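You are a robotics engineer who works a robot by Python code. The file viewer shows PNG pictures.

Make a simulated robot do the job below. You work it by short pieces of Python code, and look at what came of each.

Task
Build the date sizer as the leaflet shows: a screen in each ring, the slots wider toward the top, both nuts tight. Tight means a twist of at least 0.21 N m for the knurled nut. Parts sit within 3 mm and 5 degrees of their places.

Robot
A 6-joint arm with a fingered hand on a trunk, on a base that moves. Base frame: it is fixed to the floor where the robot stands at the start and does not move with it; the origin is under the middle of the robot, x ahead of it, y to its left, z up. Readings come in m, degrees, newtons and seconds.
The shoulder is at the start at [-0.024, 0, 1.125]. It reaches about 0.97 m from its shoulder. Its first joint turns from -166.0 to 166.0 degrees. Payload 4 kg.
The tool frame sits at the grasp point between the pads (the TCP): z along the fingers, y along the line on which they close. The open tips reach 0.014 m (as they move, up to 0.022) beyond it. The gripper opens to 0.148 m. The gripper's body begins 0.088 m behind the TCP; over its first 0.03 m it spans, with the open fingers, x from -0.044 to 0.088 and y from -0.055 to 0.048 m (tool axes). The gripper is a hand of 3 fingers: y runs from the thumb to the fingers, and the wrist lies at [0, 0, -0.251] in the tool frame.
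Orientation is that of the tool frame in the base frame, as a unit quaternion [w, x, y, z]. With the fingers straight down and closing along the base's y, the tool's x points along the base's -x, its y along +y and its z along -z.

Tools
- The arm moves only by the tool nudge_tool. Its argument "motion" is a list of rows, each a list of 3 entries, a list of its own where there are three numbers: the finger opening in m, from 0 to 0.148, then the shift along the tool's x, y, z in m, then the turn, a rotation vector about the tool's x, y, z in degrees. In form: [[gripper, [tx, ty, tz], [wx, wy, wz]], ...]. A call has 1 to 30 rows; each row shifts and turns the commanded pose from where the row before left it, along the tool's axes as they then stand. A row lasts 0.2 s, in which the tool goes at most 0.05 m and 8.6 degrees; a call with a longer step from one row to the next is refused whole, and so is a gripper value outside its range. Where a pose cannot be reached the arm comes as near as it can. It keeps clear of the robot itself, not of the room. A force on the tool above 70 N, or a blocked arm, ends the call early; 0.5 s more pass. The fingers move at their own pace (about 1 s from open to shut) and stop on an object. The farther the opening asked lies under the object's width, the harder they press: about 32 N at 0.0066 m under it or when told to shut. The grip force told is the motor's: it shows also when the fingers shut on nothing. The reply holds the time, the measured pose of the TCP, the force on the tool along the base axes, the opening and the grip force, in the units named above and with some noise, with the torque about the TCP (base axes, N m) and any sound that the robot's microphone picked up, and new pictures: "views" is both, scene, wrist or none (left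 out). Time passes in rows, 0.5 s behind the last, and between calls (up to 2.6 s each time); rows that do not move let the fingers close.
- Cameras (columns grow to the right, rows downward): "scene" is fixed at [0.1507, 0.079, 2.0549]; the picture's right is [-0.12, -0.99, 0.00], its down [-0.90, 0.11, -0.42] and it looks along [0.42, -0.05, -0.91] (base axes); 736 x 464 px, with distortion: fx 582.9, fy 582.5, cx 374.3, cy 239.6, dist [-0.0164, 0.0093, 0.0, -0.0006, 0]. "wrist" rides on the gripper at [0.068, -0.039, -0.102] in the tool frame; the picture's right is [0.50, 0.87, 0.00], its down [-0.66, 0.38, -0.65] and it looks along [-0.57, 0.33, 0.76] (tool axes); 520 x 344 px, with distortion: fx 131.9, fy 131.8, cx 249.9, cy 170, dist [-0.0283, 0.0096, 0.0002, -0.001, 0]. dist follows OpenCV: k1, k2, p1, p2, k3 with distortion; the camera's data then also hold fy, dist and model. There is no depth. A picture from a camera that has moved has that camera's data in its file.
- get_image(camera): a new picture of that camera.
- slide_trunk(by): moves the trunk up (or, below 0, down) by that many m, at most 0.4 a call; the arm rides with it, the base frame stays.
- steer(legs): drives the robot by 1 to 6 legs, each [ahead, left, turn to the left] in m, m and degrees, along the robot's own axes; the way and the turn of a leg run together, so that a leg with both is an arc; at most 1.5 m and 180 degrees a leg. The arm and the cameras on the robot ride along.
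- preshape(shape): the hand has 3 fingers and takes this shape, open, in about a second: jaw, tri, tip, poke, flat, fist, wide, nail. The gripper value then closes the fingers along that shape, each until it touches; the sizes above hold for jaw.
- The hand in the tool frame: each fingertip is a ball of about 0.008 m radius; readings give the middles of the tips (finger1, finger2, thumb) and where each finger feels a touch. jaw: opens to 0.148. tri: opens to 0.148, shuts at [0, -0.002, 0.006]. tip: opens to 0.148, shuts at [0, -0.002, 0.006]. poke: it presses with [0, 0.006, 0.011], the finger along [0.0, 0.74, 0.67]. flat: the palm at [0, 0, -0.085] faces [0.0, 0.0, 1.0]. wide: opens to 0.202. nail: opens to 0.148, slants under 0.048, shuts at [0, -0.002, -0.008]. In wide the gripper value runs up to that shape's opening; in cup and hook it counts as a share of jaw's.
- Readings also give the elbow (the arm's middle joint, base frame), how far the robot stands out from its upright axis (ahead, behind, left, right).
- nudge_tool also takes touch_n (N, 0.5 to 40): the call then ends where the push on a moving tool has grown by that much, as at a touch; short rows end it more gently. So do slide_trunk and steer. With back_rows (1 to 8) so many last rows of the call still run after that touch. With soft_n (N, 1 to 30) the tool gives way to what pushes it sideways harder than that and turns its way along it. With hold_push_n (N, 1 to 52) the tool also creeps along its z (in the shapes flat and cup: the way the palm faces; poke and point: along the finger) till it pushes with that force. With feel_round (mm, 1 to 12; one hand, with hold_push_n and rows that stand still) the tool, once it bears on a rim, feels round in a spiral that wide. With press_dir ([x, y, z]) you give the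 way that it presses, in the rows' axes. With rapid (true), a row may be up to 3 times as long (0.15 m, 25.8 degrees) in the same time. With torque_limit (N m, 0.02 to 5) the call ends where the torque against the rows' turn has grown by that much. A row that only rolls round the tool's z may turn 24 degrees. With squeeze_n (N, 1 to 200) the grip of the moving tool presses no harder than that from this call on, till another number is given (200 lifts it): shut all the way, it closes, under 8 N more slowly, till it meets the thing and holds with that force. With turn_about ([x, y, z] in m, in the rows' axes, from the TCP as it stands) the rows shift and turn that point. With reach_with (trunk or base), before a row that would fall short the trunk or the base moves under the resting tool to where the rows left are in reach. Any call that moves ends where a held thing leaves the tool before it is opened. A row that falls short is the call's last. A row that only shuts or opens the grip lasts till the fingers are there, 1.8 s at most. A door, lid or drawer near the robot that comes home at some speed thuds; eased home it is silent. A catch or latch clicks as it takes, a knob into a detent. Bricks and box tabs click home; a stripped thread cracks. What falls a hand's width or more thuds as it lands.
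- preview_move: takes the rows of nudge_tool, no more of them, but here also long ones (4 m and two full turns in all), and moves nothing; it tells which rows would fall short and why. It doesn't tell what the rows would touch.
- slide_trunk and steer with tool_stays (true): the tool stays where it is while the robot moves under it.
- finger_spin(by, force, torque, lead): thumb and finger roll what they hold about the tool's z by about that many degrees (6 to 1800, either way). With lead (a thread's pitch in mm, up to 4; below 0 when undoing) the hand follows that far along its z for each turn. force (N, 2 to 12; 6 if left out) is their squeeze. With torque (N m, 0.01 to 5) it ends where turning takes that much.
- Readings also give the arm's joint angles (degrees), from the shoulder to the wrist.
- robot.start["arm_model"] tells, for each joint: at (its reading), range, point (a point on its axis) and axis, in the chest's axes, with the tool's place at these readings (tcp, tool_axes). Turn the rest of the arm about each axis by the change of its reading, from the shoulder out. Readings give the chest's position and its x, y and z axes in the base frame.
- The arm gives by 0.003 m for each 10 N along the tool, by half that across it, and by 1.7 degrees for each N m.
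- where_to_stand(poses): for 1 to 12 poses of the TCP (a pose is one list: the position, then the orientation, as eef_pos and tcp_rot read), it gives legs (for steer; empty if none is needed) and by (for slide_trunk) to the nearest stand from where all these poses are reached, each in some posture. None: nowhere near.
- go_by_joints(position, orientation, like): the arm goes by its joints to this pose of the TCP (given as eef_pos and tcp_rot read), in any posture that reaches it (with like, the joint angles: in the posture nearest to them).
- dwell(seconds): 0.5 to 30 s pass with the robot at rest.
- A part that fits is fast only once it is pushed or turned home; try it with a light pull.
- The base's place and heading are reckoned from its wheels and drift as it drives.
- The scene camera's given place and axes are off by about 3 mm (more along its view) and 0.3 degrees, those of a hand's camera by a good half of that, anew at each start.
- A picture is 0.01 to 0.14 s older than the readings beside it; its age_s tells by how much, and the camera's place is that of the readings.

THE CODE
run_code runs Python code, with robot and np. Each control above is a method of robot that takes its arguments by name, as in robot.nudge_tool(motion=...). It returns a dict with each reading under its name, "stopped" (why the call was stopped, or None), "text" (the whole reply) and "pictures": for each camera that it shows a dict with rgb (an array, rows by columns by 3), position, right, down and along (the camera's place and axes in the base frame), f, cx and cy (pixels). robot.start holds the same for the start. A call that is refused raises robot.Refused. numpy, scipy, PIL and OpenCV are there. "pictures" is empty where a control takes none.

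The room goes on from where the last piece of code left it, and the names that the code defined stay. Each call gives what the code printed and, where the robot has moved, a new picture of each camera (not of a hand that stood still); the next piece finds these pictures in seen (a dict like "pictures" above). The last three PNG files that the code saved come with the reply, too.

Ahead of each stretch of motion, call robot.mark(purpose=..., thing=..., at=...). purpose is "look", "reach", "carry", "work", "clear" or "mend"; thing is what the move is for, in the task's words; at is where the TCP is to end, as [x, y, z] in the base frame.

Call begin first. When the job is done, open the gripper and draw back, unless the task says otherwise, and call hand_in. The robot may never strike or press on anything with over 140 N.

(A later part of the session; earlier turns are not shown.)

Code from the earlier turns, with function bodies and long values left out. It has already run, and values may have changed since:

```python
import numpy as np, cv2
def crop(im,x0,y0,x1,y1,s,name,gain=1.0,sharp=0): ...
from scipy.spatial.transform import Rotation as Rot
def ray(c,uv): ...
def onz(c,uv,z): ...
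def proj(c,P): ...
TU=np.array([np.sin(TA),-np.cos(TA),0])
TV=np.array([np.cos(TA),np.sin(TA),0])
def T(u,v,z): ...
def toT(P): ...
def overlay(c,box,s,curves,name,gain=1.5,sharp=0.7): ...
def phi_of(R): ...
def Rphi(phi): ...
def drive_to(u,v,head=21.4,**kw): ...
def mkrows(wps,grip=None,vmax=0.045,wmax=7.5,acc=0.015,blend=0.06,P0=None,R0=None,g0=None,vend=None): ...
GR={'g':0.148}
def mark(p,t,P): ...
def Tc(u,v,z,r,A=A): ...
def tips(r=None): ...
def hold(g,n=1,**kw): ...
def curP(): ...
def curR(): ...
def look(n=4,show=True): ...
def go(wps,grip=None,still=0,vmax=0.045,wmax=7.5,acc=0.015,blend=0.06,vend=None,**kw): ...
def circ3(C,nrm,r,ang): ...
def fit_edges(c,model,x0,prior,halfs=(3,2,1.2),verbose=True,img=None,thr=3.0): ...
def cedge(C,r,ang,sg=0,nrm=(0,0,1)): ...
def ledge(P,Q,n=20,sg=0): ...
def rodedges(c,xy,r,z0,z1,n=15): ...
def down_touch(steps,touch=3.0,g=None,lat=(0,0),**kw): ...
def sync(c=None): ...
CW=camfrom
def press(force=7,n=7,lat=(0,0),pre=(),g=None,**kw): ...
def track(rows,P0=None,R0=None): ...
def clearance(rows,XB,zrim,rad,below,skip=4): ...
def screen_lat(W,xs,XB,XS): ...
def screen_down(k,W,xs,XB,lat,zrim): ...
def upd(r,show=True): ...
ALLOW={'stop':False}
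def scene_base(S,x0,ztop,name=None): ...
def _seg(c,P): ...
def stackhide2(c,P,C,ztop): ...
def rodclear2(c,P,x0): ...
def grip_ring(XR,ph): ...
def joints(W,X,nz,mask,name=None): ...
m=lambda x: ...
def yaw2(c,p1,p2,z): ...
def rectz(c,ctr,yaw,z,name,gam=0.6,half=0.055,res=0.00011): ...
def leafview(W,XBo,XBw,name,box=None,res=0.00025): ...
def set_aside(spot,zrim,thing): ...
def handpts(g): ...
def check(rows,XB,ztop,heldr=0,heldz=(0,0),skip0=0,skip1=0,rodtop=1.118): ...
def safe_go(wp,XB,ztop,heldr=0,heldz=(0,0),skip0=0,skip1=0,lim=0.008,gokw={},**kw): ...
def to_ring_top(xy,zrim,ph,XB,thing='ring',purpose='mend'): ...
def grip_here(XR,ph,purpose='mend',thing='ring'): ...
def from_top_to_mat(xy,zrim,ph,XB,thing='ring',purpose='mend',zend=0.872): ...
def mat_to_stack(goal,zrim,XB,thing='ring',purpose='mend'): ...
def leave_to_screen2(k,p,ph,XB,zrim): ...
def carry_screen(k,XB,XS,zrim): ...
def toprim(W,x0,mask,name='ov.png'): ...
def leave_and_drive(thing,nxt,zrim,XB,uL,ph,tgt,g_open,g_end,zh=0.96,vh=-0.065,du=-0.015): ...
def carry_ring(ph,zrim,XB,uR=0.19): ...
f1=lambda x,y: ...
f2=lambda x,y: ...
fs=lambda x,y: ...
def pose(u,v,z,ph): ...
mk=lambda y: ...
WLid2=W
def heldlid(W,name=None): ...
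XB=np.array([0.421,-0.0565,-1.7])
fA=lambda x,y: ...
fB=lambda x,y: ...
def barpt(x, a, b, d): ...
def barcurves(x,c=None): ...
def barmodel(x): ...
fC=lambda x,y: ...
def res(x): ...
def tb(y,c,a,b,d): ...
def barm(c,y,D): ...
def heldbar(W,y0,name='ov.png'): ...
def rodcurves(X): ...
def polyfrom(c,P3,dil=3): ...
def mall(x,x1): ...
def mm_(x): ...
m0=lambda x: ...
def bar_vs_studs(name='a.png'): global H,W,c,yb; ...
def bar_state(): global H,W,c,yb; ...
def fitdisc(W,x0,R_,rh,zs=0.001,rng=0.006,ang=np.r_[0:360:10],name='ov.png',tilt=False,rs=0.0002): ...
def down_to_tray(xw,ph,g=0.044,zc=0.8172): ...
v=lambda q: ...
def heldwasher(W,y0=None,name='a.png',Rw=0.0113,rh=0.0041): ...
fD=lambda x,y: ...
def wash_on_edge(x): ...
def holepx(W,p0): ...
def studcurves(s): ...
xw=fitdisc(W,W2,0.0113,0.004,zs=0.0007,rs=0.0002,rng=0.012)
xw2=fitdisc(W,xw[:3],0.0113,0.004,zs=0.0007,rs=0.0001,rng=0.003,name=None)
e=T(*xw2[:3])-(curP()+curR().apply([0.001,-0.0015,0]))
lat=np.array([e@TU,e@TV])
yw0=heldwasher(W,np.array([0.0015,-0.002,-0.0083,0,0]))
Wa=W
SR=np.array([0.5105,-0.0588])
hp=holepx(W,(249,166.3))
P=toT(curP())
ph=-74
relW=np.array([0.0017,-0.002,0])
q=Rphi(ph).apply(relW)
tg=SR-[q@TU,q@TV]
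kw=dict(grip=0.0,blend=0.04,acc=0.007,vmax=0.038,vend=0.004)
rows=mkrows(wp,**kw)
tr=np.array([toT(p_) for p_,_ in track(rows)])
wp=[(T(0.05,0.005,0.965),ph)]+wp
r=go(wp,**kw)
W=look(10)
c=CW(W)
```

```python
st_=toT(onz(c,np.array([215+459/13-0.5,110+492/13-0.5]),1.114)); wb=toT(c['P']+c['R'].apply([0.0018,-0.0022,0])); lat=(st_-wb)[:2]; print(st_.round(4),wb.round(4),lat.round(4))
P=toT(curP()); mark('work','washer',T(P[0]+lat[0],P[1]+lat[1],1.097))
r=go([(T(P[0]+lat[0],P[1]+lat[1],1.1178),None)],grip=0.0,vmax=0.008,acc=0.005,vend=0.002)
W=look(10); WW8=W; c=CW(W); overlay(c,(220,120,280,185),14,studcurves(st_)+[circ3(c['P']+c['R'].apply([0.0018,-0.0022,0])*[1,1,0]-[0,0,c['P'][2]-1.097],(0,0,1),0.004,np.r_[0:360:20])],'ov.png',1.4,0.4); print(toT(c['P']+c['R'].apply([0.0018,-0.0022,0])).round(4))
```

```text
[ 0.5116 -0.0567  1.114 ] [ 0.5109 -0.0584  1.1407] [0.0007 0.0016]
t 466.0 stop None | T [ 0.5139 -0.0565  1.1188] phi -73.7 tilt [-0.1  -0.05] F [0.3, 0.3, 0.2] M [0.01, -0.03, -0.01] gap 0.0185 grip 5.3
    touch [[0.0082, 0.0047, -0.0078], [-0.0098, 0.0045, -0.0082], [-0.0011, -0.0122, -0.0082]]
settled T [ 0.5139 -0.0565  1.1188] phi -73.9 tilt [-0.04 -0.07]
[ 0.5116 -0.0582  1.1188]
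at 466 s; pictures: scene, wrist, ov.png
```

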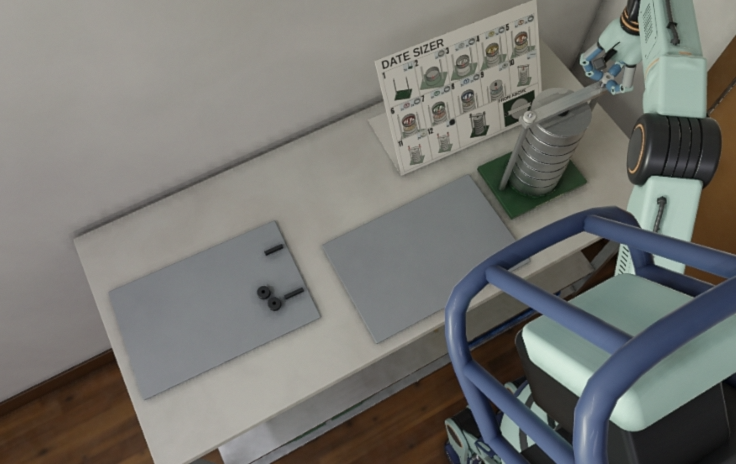

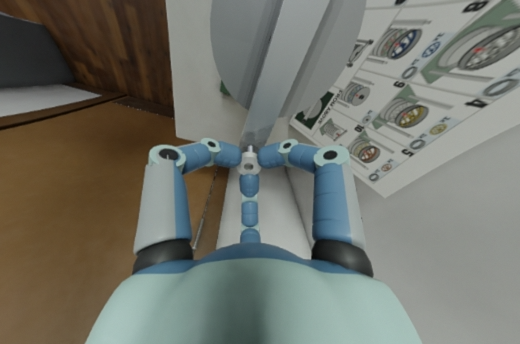

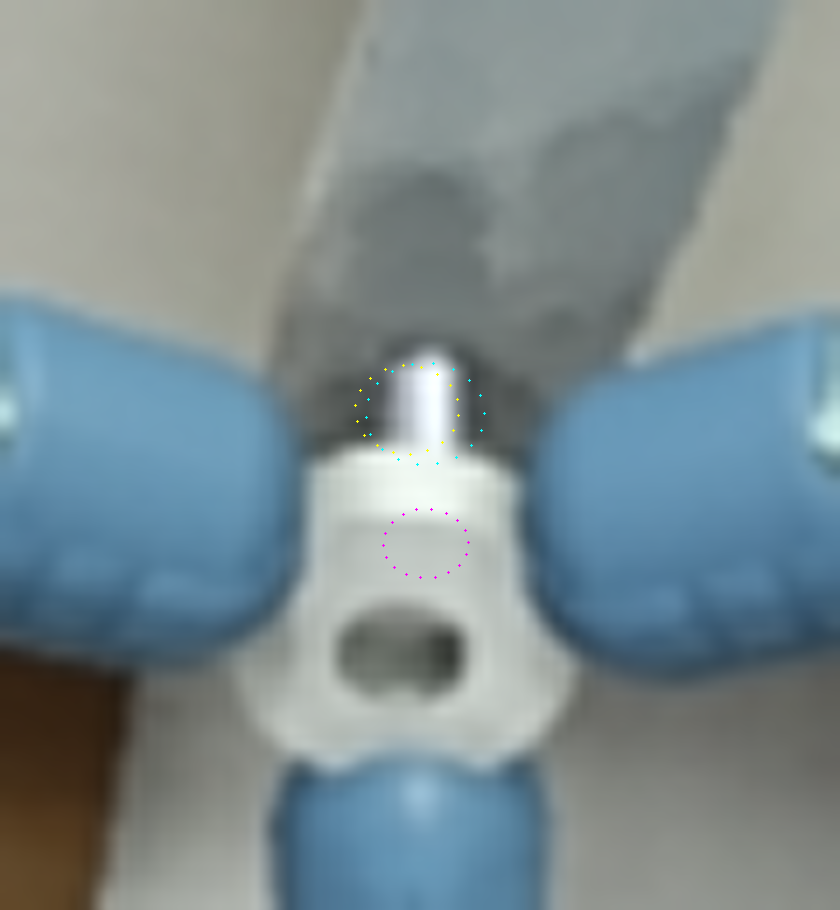

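```python
ALLOW['stop']=True
r=down_touch([0.0003,0.0012,0.002,0.002,0.002,0.003,0.003,0.003,0.003,0.002,0.0015,0.001],touch=2.2,g=0.0,lat=(-0.0012,0.0011))
ALLOW['stop']=False
W=look(10); WW9=W; c=CW(W); crop(W['f32'],220,120,280,190,13,'a.png',1.4,0.4); print(np.round(r['fingertips'],4).tolist())
```

```text
t 468.6 stop stopped in row 11: the force on the tool changed by as much as was asked; the commanded pose now lies on the row's line, as far along as the tool got | T [ 0.512  -0.0563  1.0981] phi -73.7 tilt [-0.1  -0.05] F [0.0, -0.3, 0.6] M [0.0, -0.01, 0.01] gap 0.0185 grip 4.9
    touch [[0.0087, 0.0052, -0.008], [-0.0094, 0.0045, -0.008], [-0.0011, -0.0124, -0.0076]]
    stopped in row 11 the force on the tool changed by as much as was asked; the commanded pose now lies on the row's line, as far along as the tool got
settled T [ 0.512  -0.0563  1.0981] phi -73.9 tilt [0.02 0.01]
[[0.0143, 0.008, -0.009], [-0.0145, 0.008, -0.0098], [0.0, -0.0183, -0.008]]
at 469 s; pictures: scene, wrist, a.png
```

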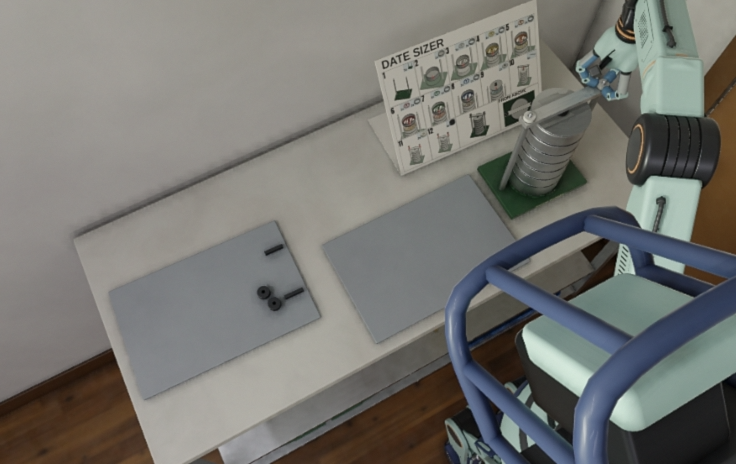

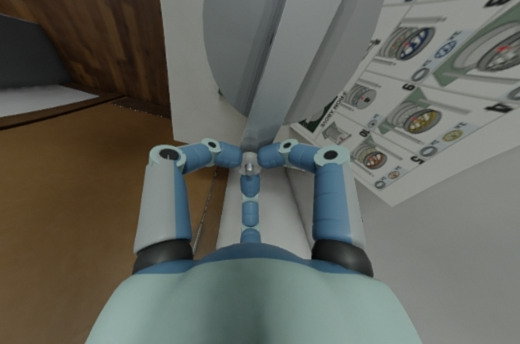

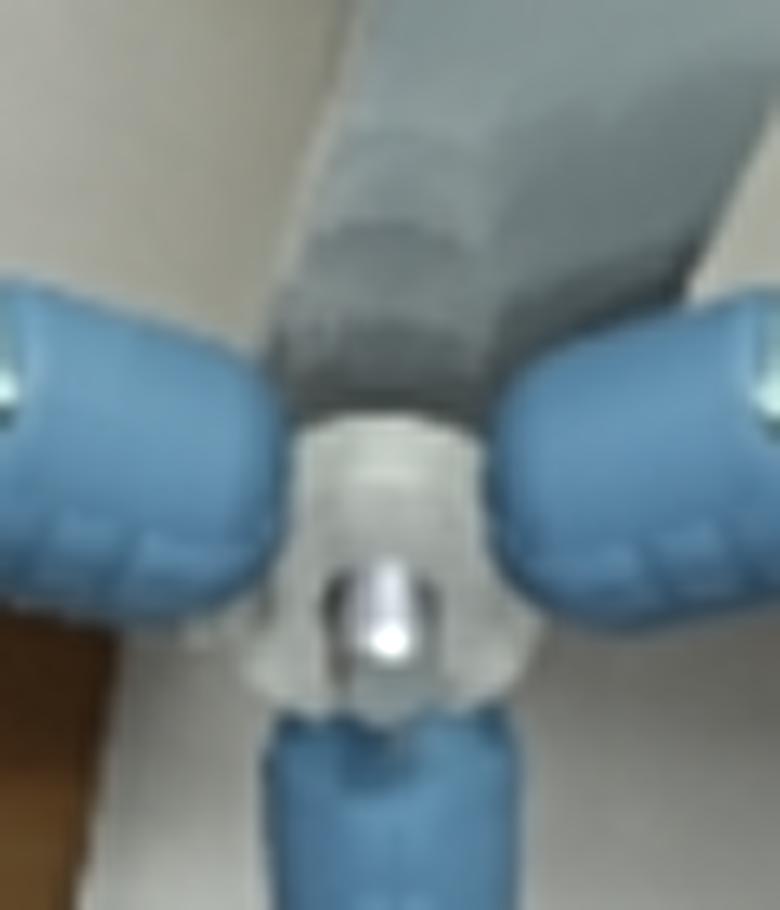

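```python
P=toT(curP()); SR=toT(curP()+curR().apply([0.0019,-0.0021,0]))[:2]; print(SR); mark('clear','washer',T(P[0],P[1],1.145))
r=hold(0.037); assert abs(r['contact_force'][2])<3 and not r.get('touch')
NB=np.array([-0.288,-0.02,0.823]); ph=16
mark('reach','knurled nut',T(NB[0],NB[1],0.825))
wp=[(T(P[0],P[1],1.148),None,0.037),(T(0.26,P[1]-0.01,1.148),-45,0.06),(T(NB[0]+0.01,NB[1]-0.005,0.91),ph,0.14),(T(NB[0],NB[1],0.885),ph,0.148)]
rows=mkrows(wp,grip=0.037,blend=0.025,acc=0.012,vend=0.007); print(robot.preview_move(motion=rows[:30])['text'])
r=safe_go(wp,XB,1.097,grip=0.037,blend=0.025,acc=0.012,vend=0.007,skip0=2,lim=0.002)
r=upd(robot.preshape(shape='tip')); GR['g']=0.148; print(np.round(r['fingertips'],4).tolist(),r['joint angles'])
W=look(10); WN1=W; crop(W['f32'],200,70,310,170,9,'a.png',1.8,0.5)
```

```text
[ 0.5096103  -0.05786305]
t 469.8 stop None | T [ 0.512  -0.0563  1.098 ] phi -73.7 tilt [-0.1  -0.05] F [0.2, -0.3, 0.4] M [0.03, 0.0, 0.01] gap 0.0366 grip 0.0
    mean force [-0.08, 0.13, 0.47]
every row is in reach
fingertips at the last pose, as now bent (base frame): [[0.604, 0.273, 0.895], [0.65, 0.278, 0.894], [0.633, 0.235, 0.894]]
rows 24 clearance {'rod': 0.0075, 'stack': 0.0244}
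t 475.0 stop None | T [-0.2886 -0.0177  0.8852] phi 15.7 tilt [0. 0.] F [0.0, -0.6, -0.4] M [-0.03, -0.02, -0.01] gap 0.1472 grip 0.1
t 475.9 stop None | T [-0.2874 -0.0184  0.887 ] phi 15.7 tilt [-0.07  0.14] F [0.8, -0.4, 0.0] M [-0.02, 0.0, -0.01] gap 0.1472 grip 0.1
[[0.0713, 0.0411, 0.0064], [-0.0706, 0.0404, 0.0062], [0.0001, -0.0825, 0.0057]] [-38.9, 60.8, 0.0, 46.5, -5.2, 66.7, -35.7]
settled T [-0.2874 -0.0184  0.887 ] phi 15.8 tilt [ 0. -0.]
at 476 s; pictures: scene, wrist, a.png
```

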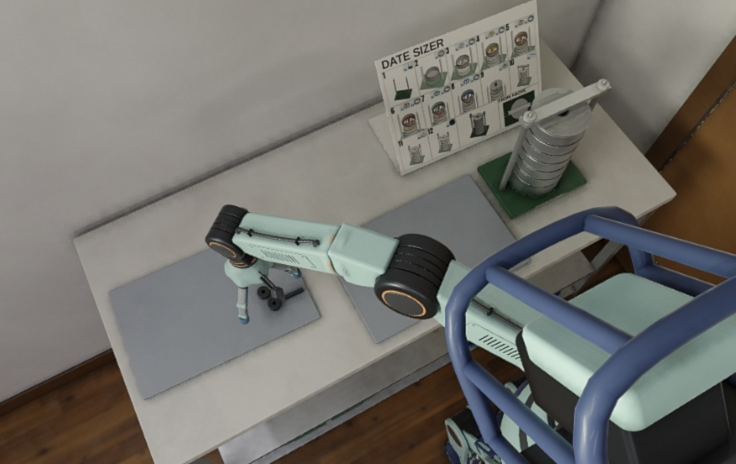

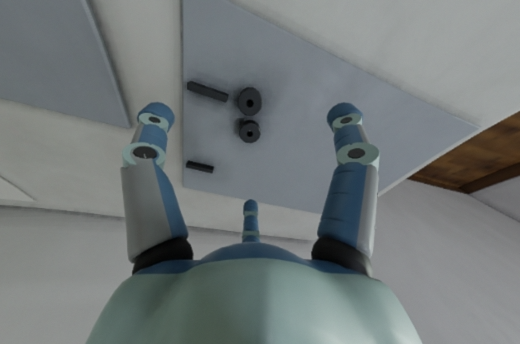

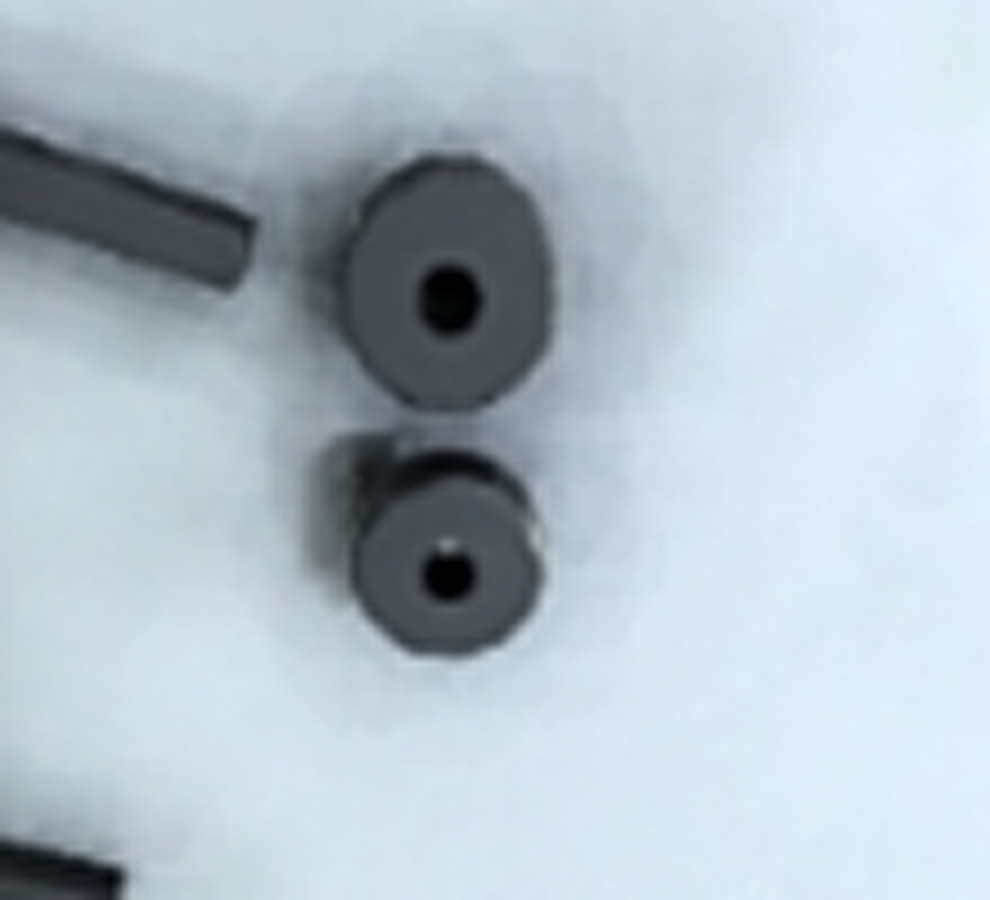

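```python
c=CW(W); pB=toT(onz(c,np.array([200+449/9-0.5,70+574/9-0.5]),0.8226)); pA=toT(onz(c,np.array([200+449/9-0.5,70+300/9-0.5]),0.8226)); print(pB.round(4),pA.round(4))
NB=fitdisc(W,pB,0.0138,0.004,zs=0.0005,rs=0.0005,rng=0,ang=np.r_[20:200:8],name=None); NA=fitdisc(W,pA,0.0138,0.004,zs=0.0005,rs=0.0005,rng=0,ang=np.r_[20:200:8],name=None)
sync(); tg=toT(T(NB[0],NB[1],0)-curR().apply([0.001,-0.0018,0])); mark('reach','knurled nut',T(tg[0],tg[1],0.826))
r=go([(T(tg[0],tg[1],0.853),None,0.05),(T(tg[0],tg[1],0.8425),None,0.044)],grip=0.148,vmax=0.008,acc=0.006,blend=0.005,vend=0.003); print(np.round(r['fingertips'],4).tolist())
W=look(8); WN2=W; NB=fitdisc(W,NB[:3],NB[3],0.004,zs=0.0005,rs=0.0003,rng=0.003,ang=np.r_[20:200:8])
```

```text
[-0.2873 -0.0188  0.8226] [-0.277  -0.0552  0.8226]
  edges [(22, 23, 0.1), (18, 18, 0.01)]
disc [-0.2873 -0.0184  0.8226  0.0139  0.0039] rel tool [-0.     -0.0001  0.0644]
  edges [(21, 23, 0.1), (18, 18, 0.09)]
disc [-0.277  -0.055   0.8226  0.0142  0.0041] rel tool [ 0.0329 -0.0191  0.0644]
t 477.7 stop None | T [-0.2889 -0.0145  0.8413] phi 15.7 tilt [-0.07  0.14] F [0.1, -0.1, 0.0] M [0.01, 0.0, 0.03] gap 0.0491 grip 4.6
[[0.0265, 0.0162, 0.0059], [-0.0283, 0.0156, 0.0059], [-0.0004, -0.0351, 0.0063]]
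settled T [-0.2889 -0.0145  0.8413] phi 15.8 tilt [0.02 0.06]
  edges [(23, 23, 0.2), (18, 18, 0.08)]
disc [-0.2883 -0.0177  0.8226  0.0138  0.004 ] rel tool [ 0.003  -0.0013  0.0187]
at 478 s; pictures: scene, wrist, ov.png
```

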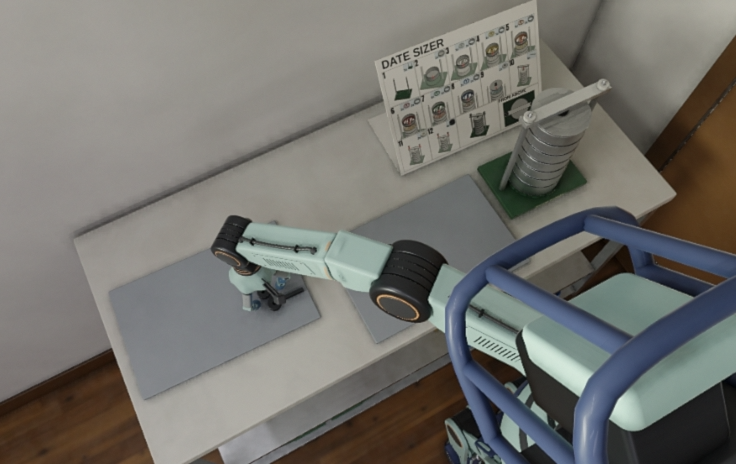

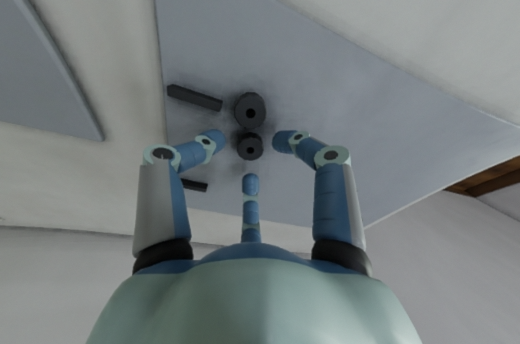

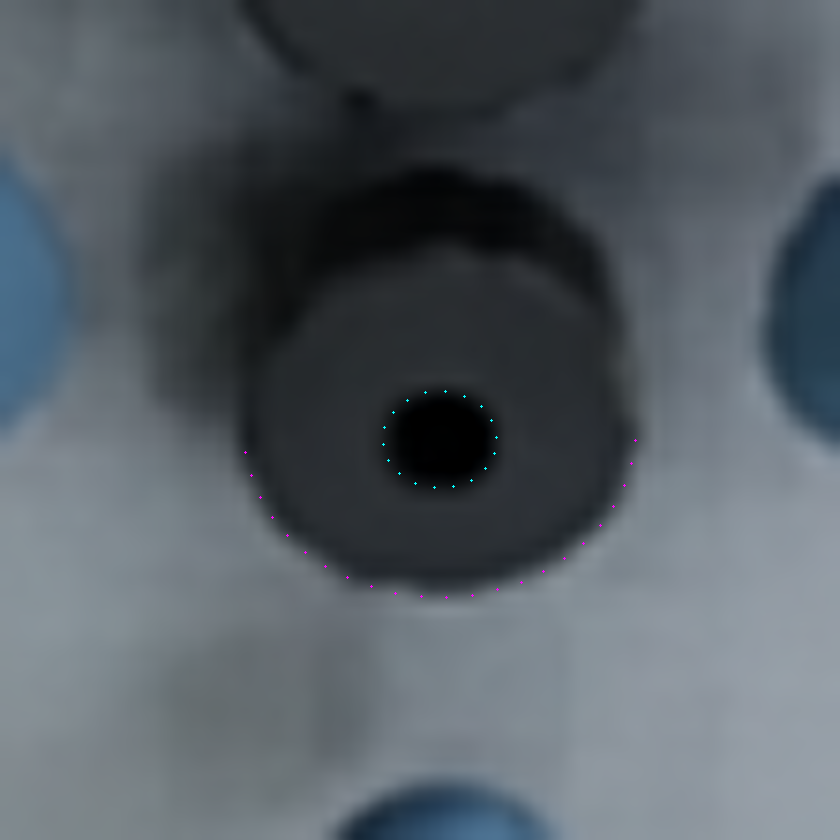

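```python
sync(); tg=toT(T(NB[0],NB[1],0)-curR().apply([0.001,-0.0018,0])); mark('reach','knurled nut',T(tg[0],tg[1],0.825))
r=go([(T(tg[0],tg[1],0.825),None)],grip=0.044,vmax=0.007,acc=0.005,vend=0.003); print(r.get('touch'))
r=hold(0.0,2,squeeze_n=8); print(tips()[0].round(4),np.round(r['fingertips'],4).tolist())
def heldnut(W,y0,name='a.png',Rw=0.0138,rh=0.004):
    c=CW(W)
    def m(y):
        C=c['P']+c['R'].apply(y[:3]); nrm=(c['R']*Rot.from_rotvec([y[3],y[4],0],degrees=True)).apply([0,0,-1]); ph=phi_of(c['R'])
        return [cedge(C,rh,np.r_[0:360:15],0,nrm),cedge(C-0.0005*nrm,Rw,ph+np.r_[5:60:5],0,nrm),cedge(C-0.0005*nrm,Rw,ph+np.r_[122:178:5],0,nrm),cedge(C-0.0135*nrm,Rw,ph+np.r_[250:295:5],0,nrm)]
    y,E=fit_edges(c,m,y0,lambda y:[(y[2]-y0[2])/0.0005]*3+[y[3]/1.5,y[4]/1.5]*3,halfs=(2,1.2,0.8),img=np.sqrt(W['f32'].mean(2))*16,thr=2); print('nut in tool',y.round(4))
    if name: overlay(c,(220,125,280,185),14,[q[0] for q in m(y)],name,2.2,0.4)
    return y
W=look(10); WN3=W; yn=heldnut(W,np.array([0.001,-0.002,toT(curP())[2]-0.8226,0,0]))
```

```text
t 478.9 stop None | T [-0.2908 -0.0184  0.8255] phi 15.7 tilt [-0.07  0.14] F [0.0, 0.4, -0.2] M [0.02, -0.02, 0.02] gap 0.0448 grip 0.1
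None
t 480.3 stop None | T [-0.2908 -0.0184  0.8255] phi 15.7 tilt [-0.07  0.14] F [-0.5, 0.4, -0.5] M [0.02, 0.01, -0.02] gap 0.0235 grip 5.6
    mean force [-0.09, -0.03, 0.4]
    touch [[0.01, 0.008, 0.0047], [-0.0143, 0.0088, 0.006], [-0.0016, -0.011, 0.0055]]
[-0.0019  0.0008  0.0189] [[0.0152, 0.0089, 0.0053], [-0.0179, 0.0109, 0.006], [0.0, -0.018, 0.0057]]
settled T [-0.2908 -0.0184  0.8255] phi 15.7 tilt [-0.02  0.06]
  edges [(5, 24, 0.3), (3, 11, 0.33), (0, 12, None), (4, 9, 0.26)]
nut in tool [ 0.0025 -0.0032  0.003  -0.0736 -0.2238]
at 480 s; pictures: scene, wrist, a.png
```

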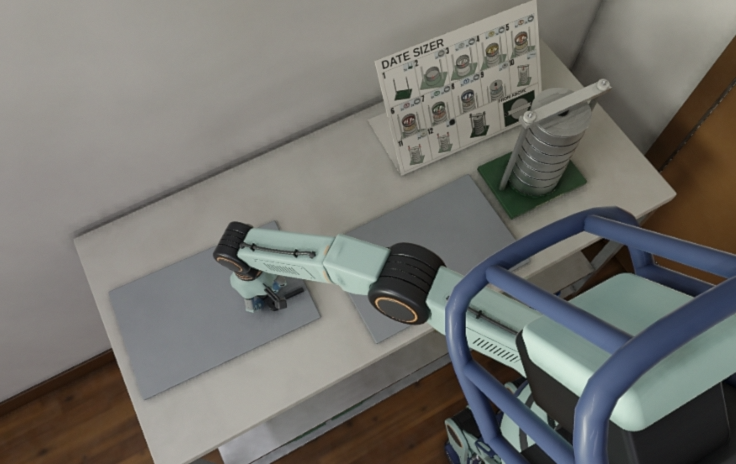

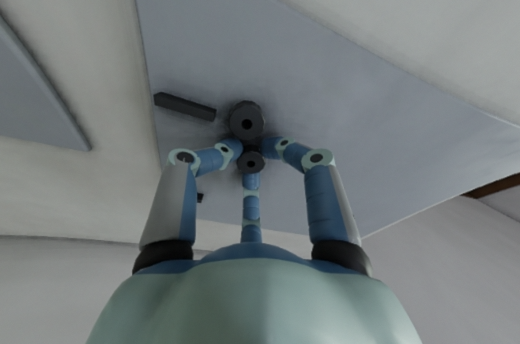

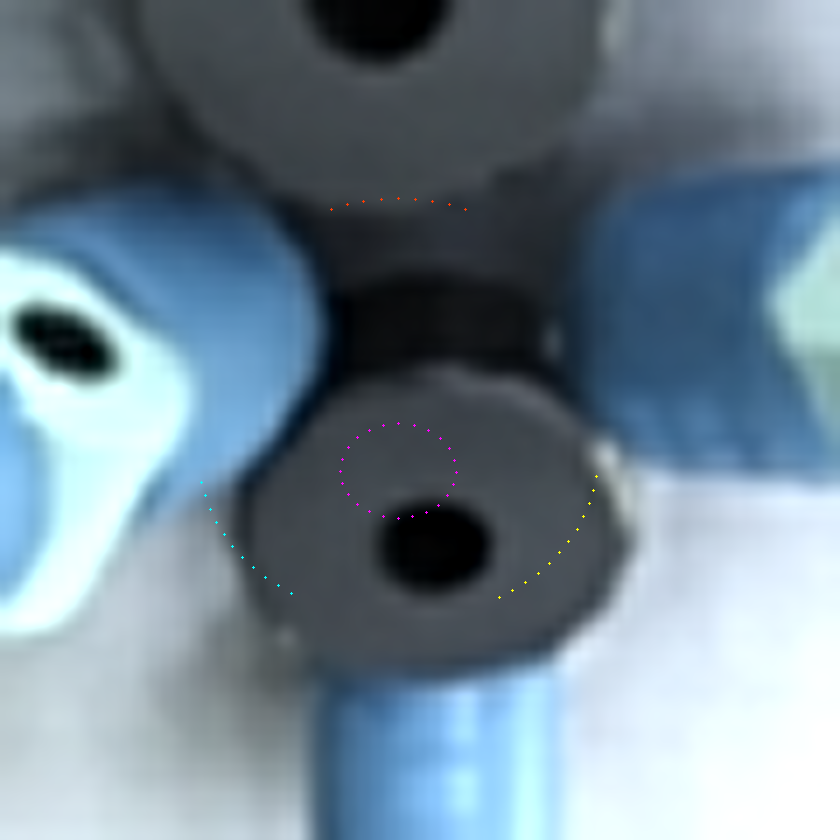

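```python
c=CW(W)
def tool_at(c,px,zt):
    d=c['R'].inv().apply(ray(c,np.array(px))[0]); p=c['R'].inv().apply(np.array(c['position'])-c['P']); return p+d*(zt-p[2])/d[2]
for zt in (0.003,0.0015,0.0):
    y0=np.r_[tool_at(c,(250.6,163.6),zt),0,0]; print(y0.round(4))
y0=np.r_[tool_at(c,(250.6,163.6),0.002),0,0]
def heldnut(W,y0,name='a.png',Rw=0.0138,rh=0.004,zs=0.001):
    c=CW(W)
    def m(y):
        C=c['P']+c['R'].apply(y[:3]); nrm=(c['R']*Rot.from_rotvec([y[3],y[4],0],degrees=True)).apply([0,0,-1]); ph=phi_of(c['R'])
        return [cedge(C,rh,np.r_[0:360:15],0,nrm),cedge(C-0.0005*nrm,Rw,ph+np.r_[-5:185:5],0,nrm),cedge(C-0.0135*nrm,Rw,ph+np.r_[250:295:5],0,nrm)]
    y,E=fit_edges(c,m,y0,lambda y:[(y[2]-y0[2])/zs]*3+[y[3]/1.0,y[4]/1.0]*3,halfs=(2,1.2,0.8),img=np.sqrt(W['f32'].mean(2))*16,thr=2); print('nut in tool',y.round(4))
    if name: overlay(c,(220,125,280,185),14,[q[0] for q in m(y)],name,2.2,0.4)
    return y
yn=heldnut(W,y0,zs=0.003)
```

```text
[-0.002   0.0024  0.003   0.      0.    ]
[-0.001   0.0018  0.0015  0.      0.    ]
[0.     0.0012 0.     0.     0.    ]
  edges [(21, 24, 0.15), (32, 38, 0.11), (9, 9, 0.01)]
nut in tool [-0.0003  0.0009  0.0003  0.3951  1.2031]
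at 480 s; pictures: a.png
```

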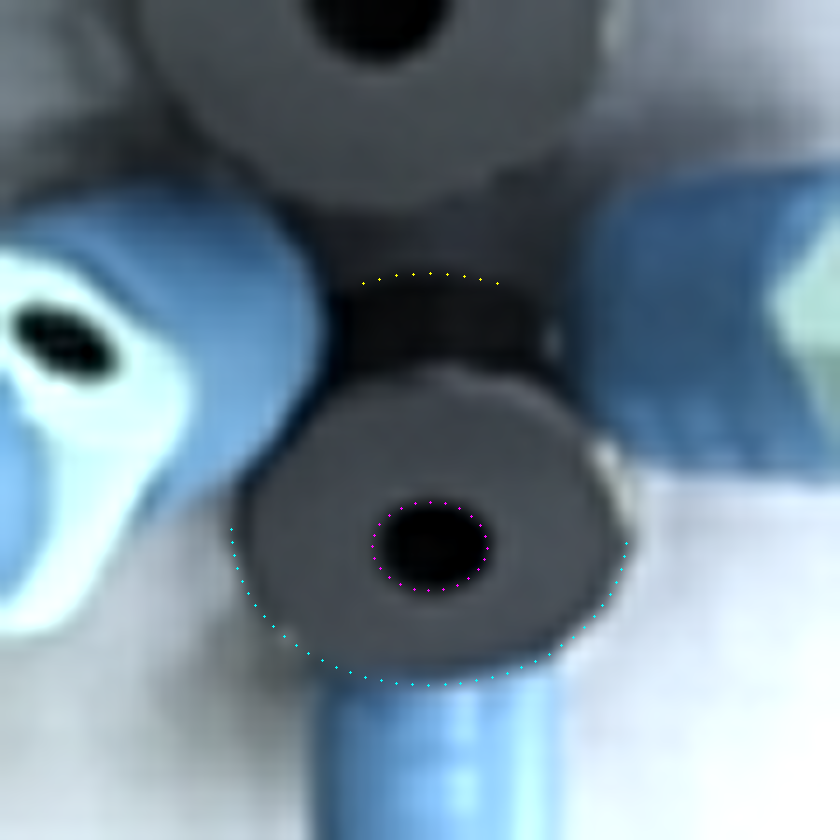

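```python
sync(); P=toT(curP()); ph=60; relN=np.array([-0.0004,0.0011,0]); q=Rphi(ph).apply(relN); tg=SR-[q@TU,q@TV]
mark('carry','knurled nut',T(tg[0],tg[1],1.128))
wp=[(T(P[0],P[1],0.885),None),(T(0.24,-0.06,1.168),45),(T(tg[0],tg[1],1.168),ph),(T(tg[0],tg[1],1.161),ph)]
kw=dict(grip=0.0,blend=0.035,acc=0.009,vmax=0.042,vend=0.004)
rows=mkrows(wp,**kw); print(robot.preview_move(motion=rows[:30])['text'])
r=safe_go(wp,XB,1.097,heldr=0.014,heldz=(0.0,0.016),lim=0.012,**kw); print(r['joint angles'],r['joints allow a turn about the tool\'s z of'],np.round(r['fingertips'],4).tolist())
W=look(10); WN4=W; yn=heldnut(W,yn,name=None); c=CW(W)
def studcurves(s): return [Tc(s[0],s[1],1.114,0.003,np.r_[0:360:20]),Tc(s[0],s[1],1.105,0.0043,np.r_[0:360:20]),Tc(s[0],s[1],1.105,0.0113,np.r_[0:360:10])]
overlay(c,(215,105,285,180),13,studcurves(SR),'ov.png',1.4,0.4)
```

```text
every row is in reach
fingertips at the last pose, as now bent (base frame): [[0.87, -0.502, 1.156], [0.889, -0.474, 1.155], [0.901, -0.506, 1.155]]
rows 27 clearance {'rod': 0.0276, 'stack': 0.0498}
t 486.1 stop None | T [ 0.5113 -0.0539  1.1635] phi 60.1 tilt [ 0.12 -0.11] F [-0.1, 0.6, -0.6] M [0.0, -0.01, -0.01] gap 0.0218 grip 5.9
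    touch [[0.0103, 0.0096, 0.0045], [-0.014, 0.0086, 0.005], [-0.0012, -0.0106, 0.0057]]
[37.8, 37.8, 0.0, 44.8, 4.4, 91.3, -158.3] [330.0, -10.0] [[0.0164, 0.0102, 0.005], [-0.018, 0.0122, 0.0055], [-0.0005, -0.0173, 0.0057]]
settled T [ 0.5113 -0.0539  1.1635] phi 60.1 tilt [ 0.27 -0.13]
  edges [(24, 24, 0.28), (34, 38, 0.14), (9, 9, 0.01)]
nut in tool [-0.0019  0.0027  0.0024  0.1842  0.4918]
at 486 s; pictures: scene, wrist, ov.png
```

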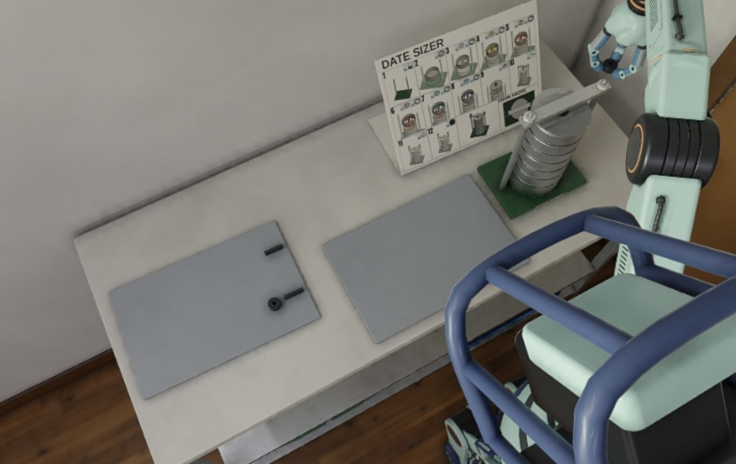

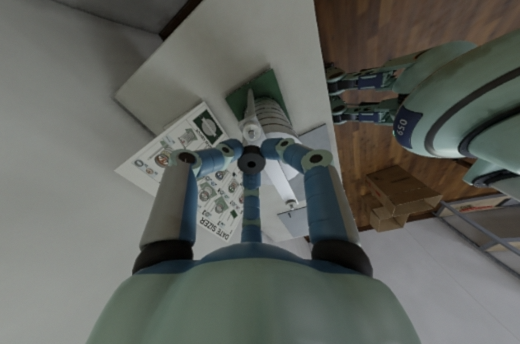

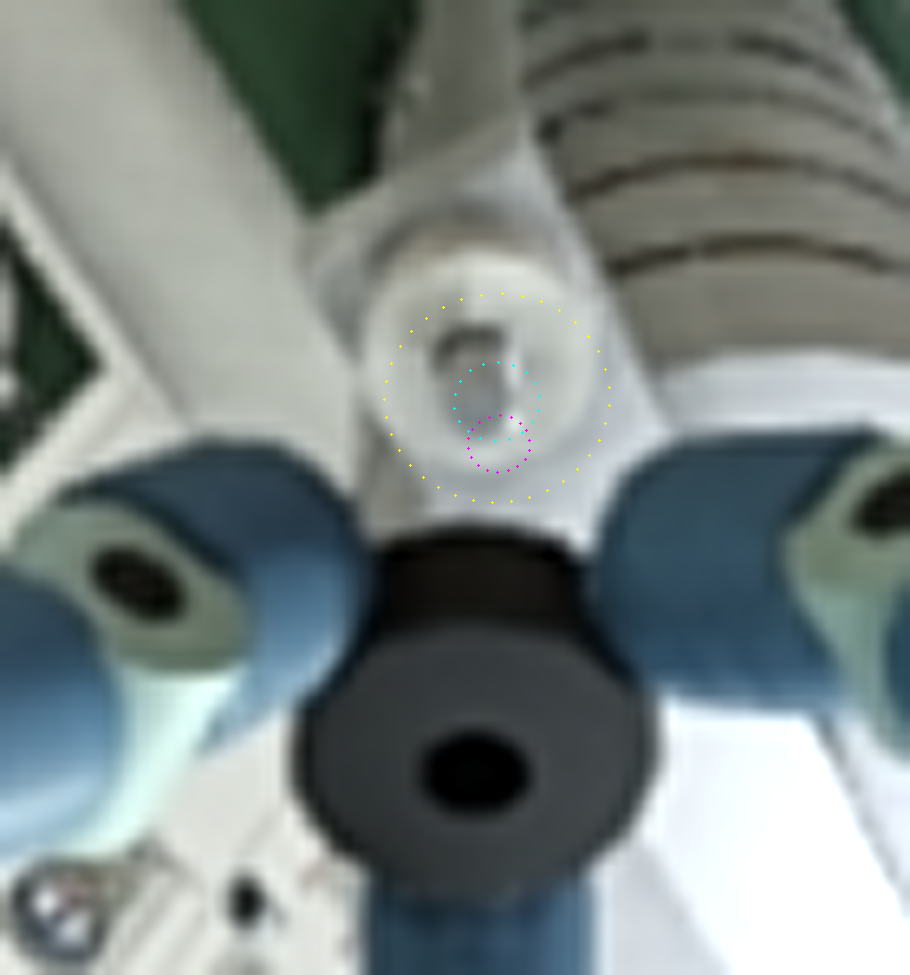

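```python
g=lambda im:(np.clip(im/255,0,1)**0.55*255)
crop(g(Wa['f32']),0,85,135,175,9,'a.png',1.2,0.5)
crop(g(WLid2['f32']),95,105,175,185,12,'b.png',1.2,0.5)
```

```text
at 486 s; pictures: a.png, b.png
```

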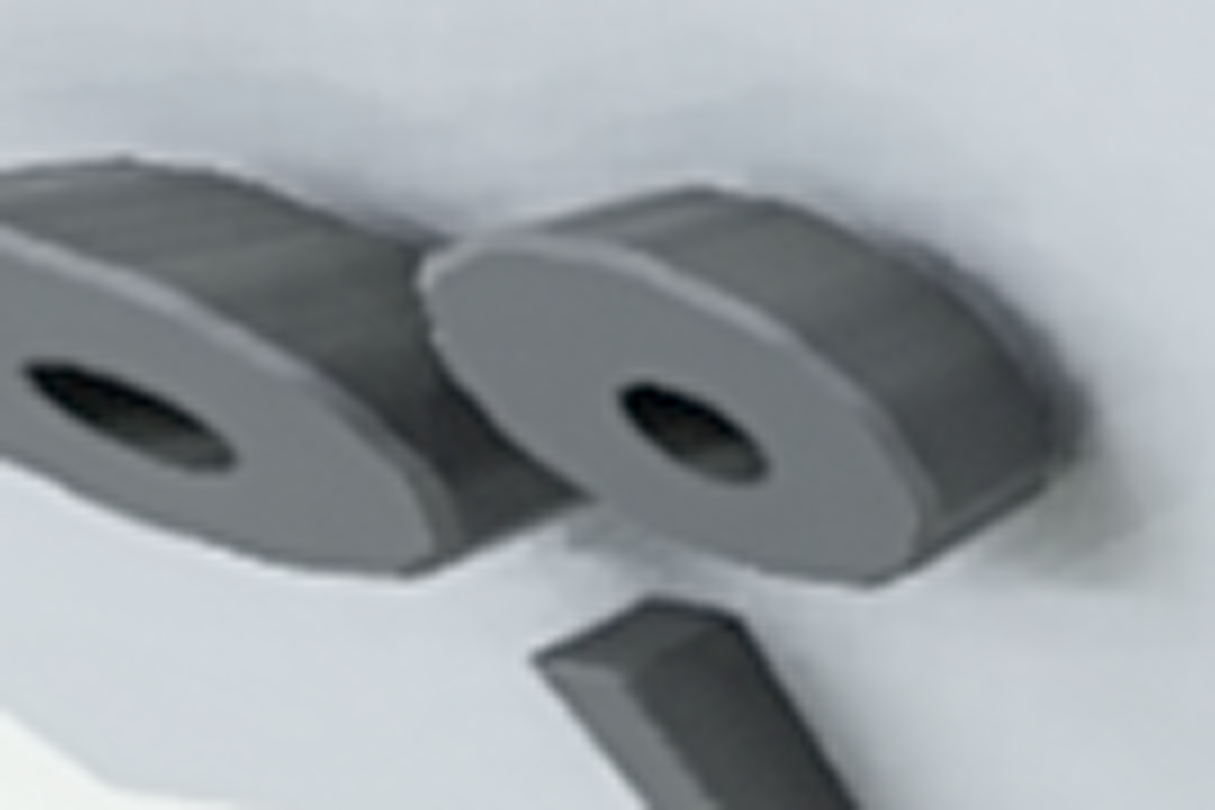

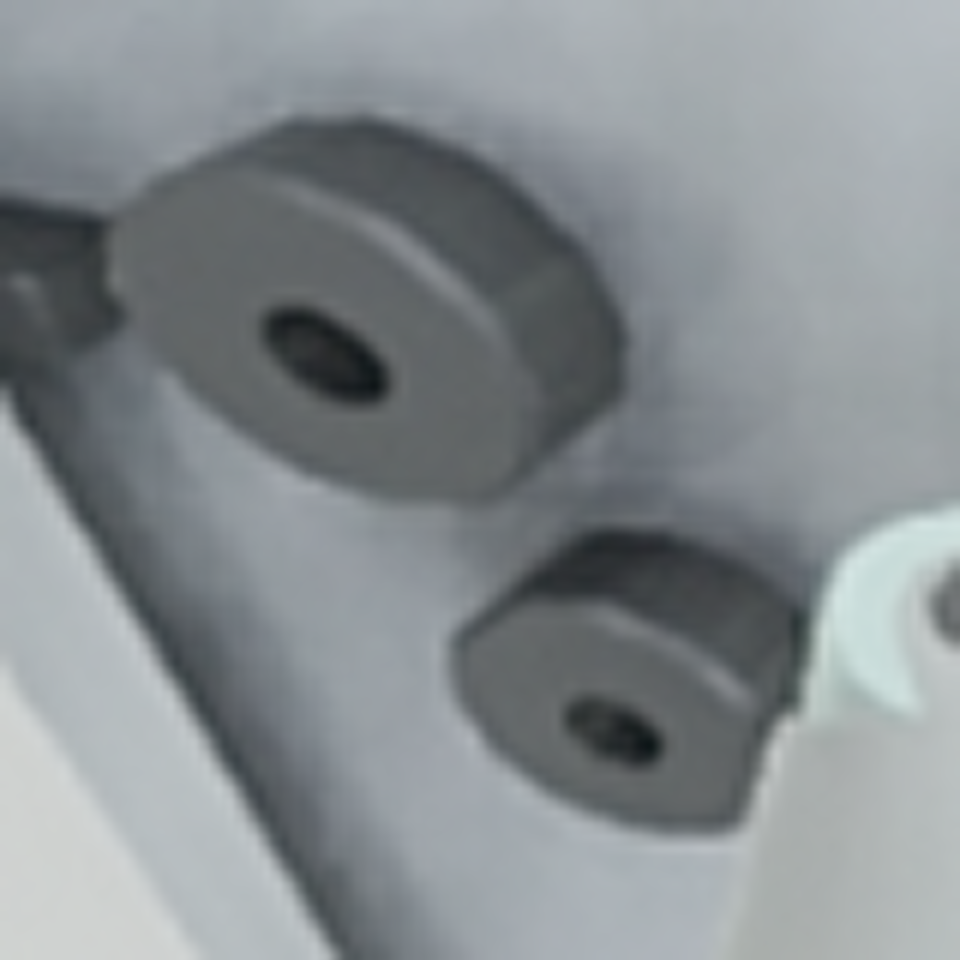

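```python
W=WN4; c=CW(W)
def studwasher(W,s0,angs,name='ov.png',box=(215,105,285,180),bottom=True):
    c=CW(W); ph=phi_of(c['R'])
    m=lambda s:[cedge(T(s[0],s[1],1.105),s[2],ph+angs,0)]+([cedge(T(s[0],s[1],1.097),s[2],ph+np.r_[235:306:7],0)] if bottom else [])
    s,E=fit_edges(c,m,np.r_[s0[:2],0.0115],lambda s:[(s[2]-0.0115)/0.0002]*2,halfs=(2,1.2,0.8),thr=1.5); print('washer on stud',s.round(4))
    N=c['P']+c['R'].apply([relN[0],relN[1],0.015]); print('nut',toT(N).round(4),'lat',(s[:2]-toT(N)[:2]).round(4))
    overlay(c,box,13,[q[0] for q in m(s)]+[Tc(s[0],s[1],1.114,0.003,np.r_[0:360:20]),Tc(*toT(N)[:2],1.105,0.0115,np.r_[0:360:10])],name,1.4,0.4)
    return s,s[:2]-toT(N)[:2]
relN=np.array([-0.0004,0.0018,0])
s,lat=studwasher(W,toT(onz(c,np.array([215+480/13-0.5,105+365/13-0.5]),1.105)),np.r_[0:360:8],bottom=False)
```

```text
edges [(39, 45, 0.11)]
washer on stud [ 0.514  -0.0583  0.0115]
nut [ 0.5096 -0.0545  1.1485] lat [ 0.0044 -0.0038]
at 486 s; pictures: ov.png
```

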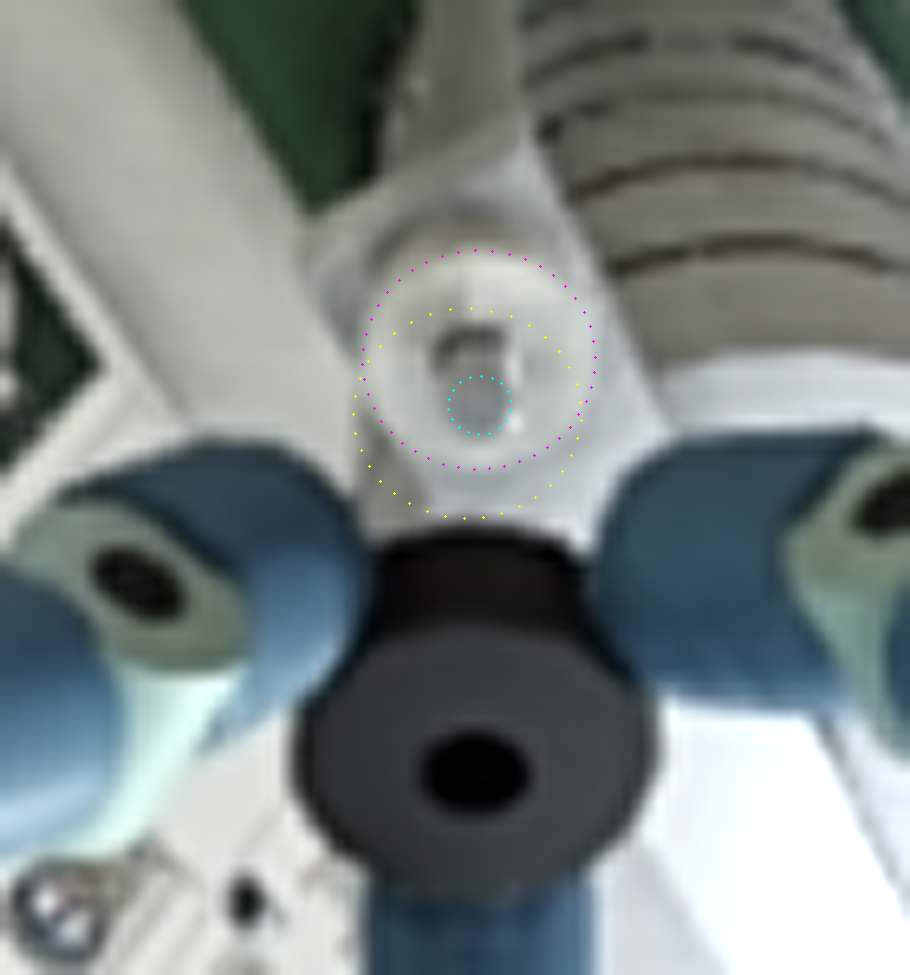

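```python
lat=np.array([0.0037,-0.0034]); P=toT(curP()); mark('carry','knurled nut',T(P[0]+lat[0],P[1]+lat[1],1.13))
r=go([(T(P[0]+lat[0],P[1]+lat[1],1.15),None),(T(P[0]+lat[0],P[1]+lat[1],1.1365),None)],grip=0.0,vmax=0.008,acc=0.005,blend=0.005,vend=0.002)
W=look(10); WN5=W; yn=heldnut(W,np.r_[relN[:2],0.0001,0,0],name=None,zs=0.0001)
s,lat=studwasher(W,s,np.r_[200:341:7],box=(215,110,285,185),bottom=False)
```

```text
t 487.5 stop None | T [ 0.5144 -0.0563  1.1356] phi 60.1 tilt [0.23 0.02] F [0.3, -1.3, -1.2] M [-0.01, 0.02, 0.01] gap 0.0218 grip 5.4
    touch [[0.0103, 0.0094, 0.005], [-0.0138, 0.009, 0.0059], [-0.0005, -0.0114, 0.006]]
settled T [ 0.5144 -0.0563  1.1356] phi 60.2 tilt [ 0.3  -0.15]
  edges [(24, 24, 0.3), (32, 38, 0.21), (9, 9, 0.37)]
nut in tool [-0.0001  0.0017  0.0001  0.1165  0.52  ]
  edges [(17, 21, 0.19)]
washer on stud [ 0.5129 -0.0593  0.0115]
nut [ 0.5128 -0.0569  1.1206] lat [ 0.0002 -0.0024]
at 488 s; pictures: scene, wrist, ov.png
```

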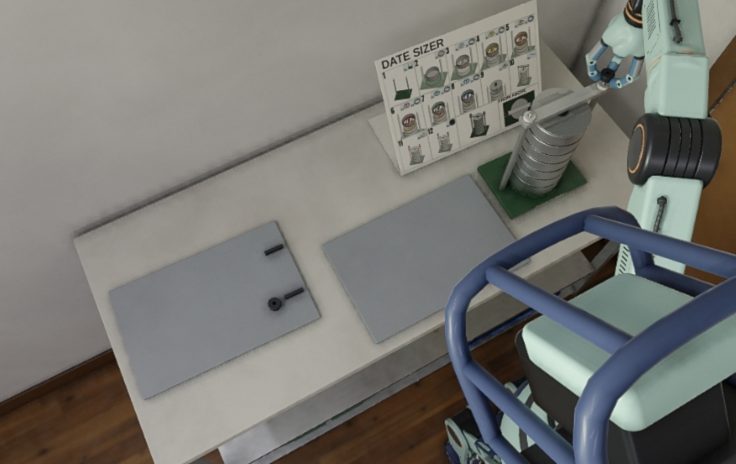

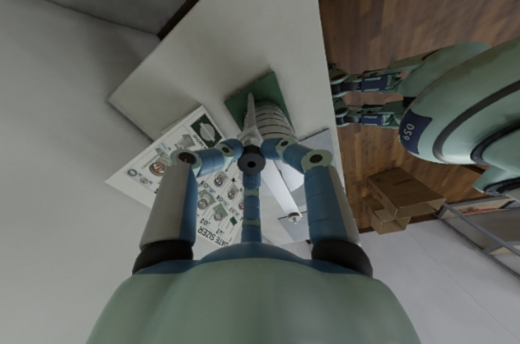

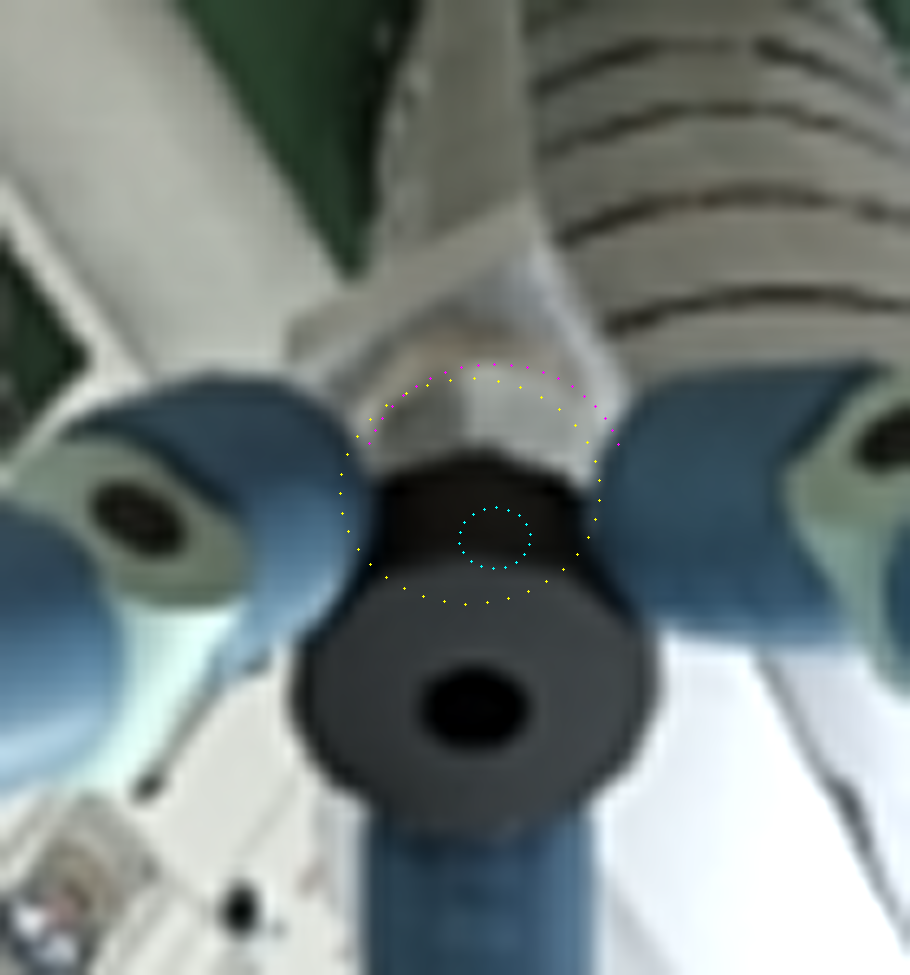

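```python
def planeimg(W,ctr,z,half=0.03,res=0.00015):
    c=CW(W); g=np.arange(-half,half,res); X,Y=np.meshgrid(g,-g); P=T(ctr[0],ctr[1],z)+X[...,None]*TU+Y[...,None]*TV
    uv=proj(c,P.reshape(-1,3)).reshape(*X.shape,2).astype(np.float32); return cv2.remap(W['f32'],uv[...,0],uv[...,1],cv2.INTER_CUBIC)
def barend(W,s0,side=1,name=None):
    # end of the bar, given by its hole's centre
    c=CW(W); a=np.radians(-1.7); eu=side*(np.cos(a)*TU+np.sin(a)*TV); ev=-np.sin(a)*TU+np.cos(a)*TV
    def m(s):
        C=T(s[0],s[1],1.097); e=C+0.01475*eu
        return [ledge(e-0.0115*ev,e+0.0115*ev,16),ledge(e-0.0115*ev-[0,0,0.012],e+0.0115*ev-[0,0,0.012],16),ledge(e-0.01285*ev-0.001*eu,e-0.01285*ev-0.012*eu,10),ledge(e-0.01285*ev-0.001*eu-[0,0,0.012],e-0.01285*ev-0.018*eu-[0,0,0.012],12)]+rodedges(c,C[:2],0.00693,0.98,1.07,14)
    s,E=fit_edges(c,m,s0[:2],lambda s:[],halfs=(2,1.2,0.8),thr=1.5); print('bar hole',s.round(4))
    if name: overlay(c,(215,95,285,170),13,[q[0] for q in m(s)],name,1.4,0.4)
    return s
s4=barend(WN4,[0.5135,-0.058],name='a.png'); s5=barend(WN5,[0.5135,-0.058],name='b.png')
N=toT(c['P']+c['R'].apply([-0.0003,0.0018,0.015])); print(N.round(4),(s5-N[:2]).round(4))
```

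```text
edges [(11, 16, 0.25), (16, 16, 0.06), (10, 10, 0.05), (2, 12, 0.32), (11, 14, 0.23), (4, 14, 0.62)]
bar hole [ 0.5136 -0.0589]
  edges [(11, 16, 0.26), (13, 16, 0.24), (1, 10, 0.82), (7, 12, 0.29), (11, 14, 0.23), (6, 14, 0.46)]
bar hole [ 0.5125 -0.0583]
[ 0.5097 -0.0546  1.1485] [ 0.0029 -0.0038]
at 488 s; pictures: a.png, b.png
```

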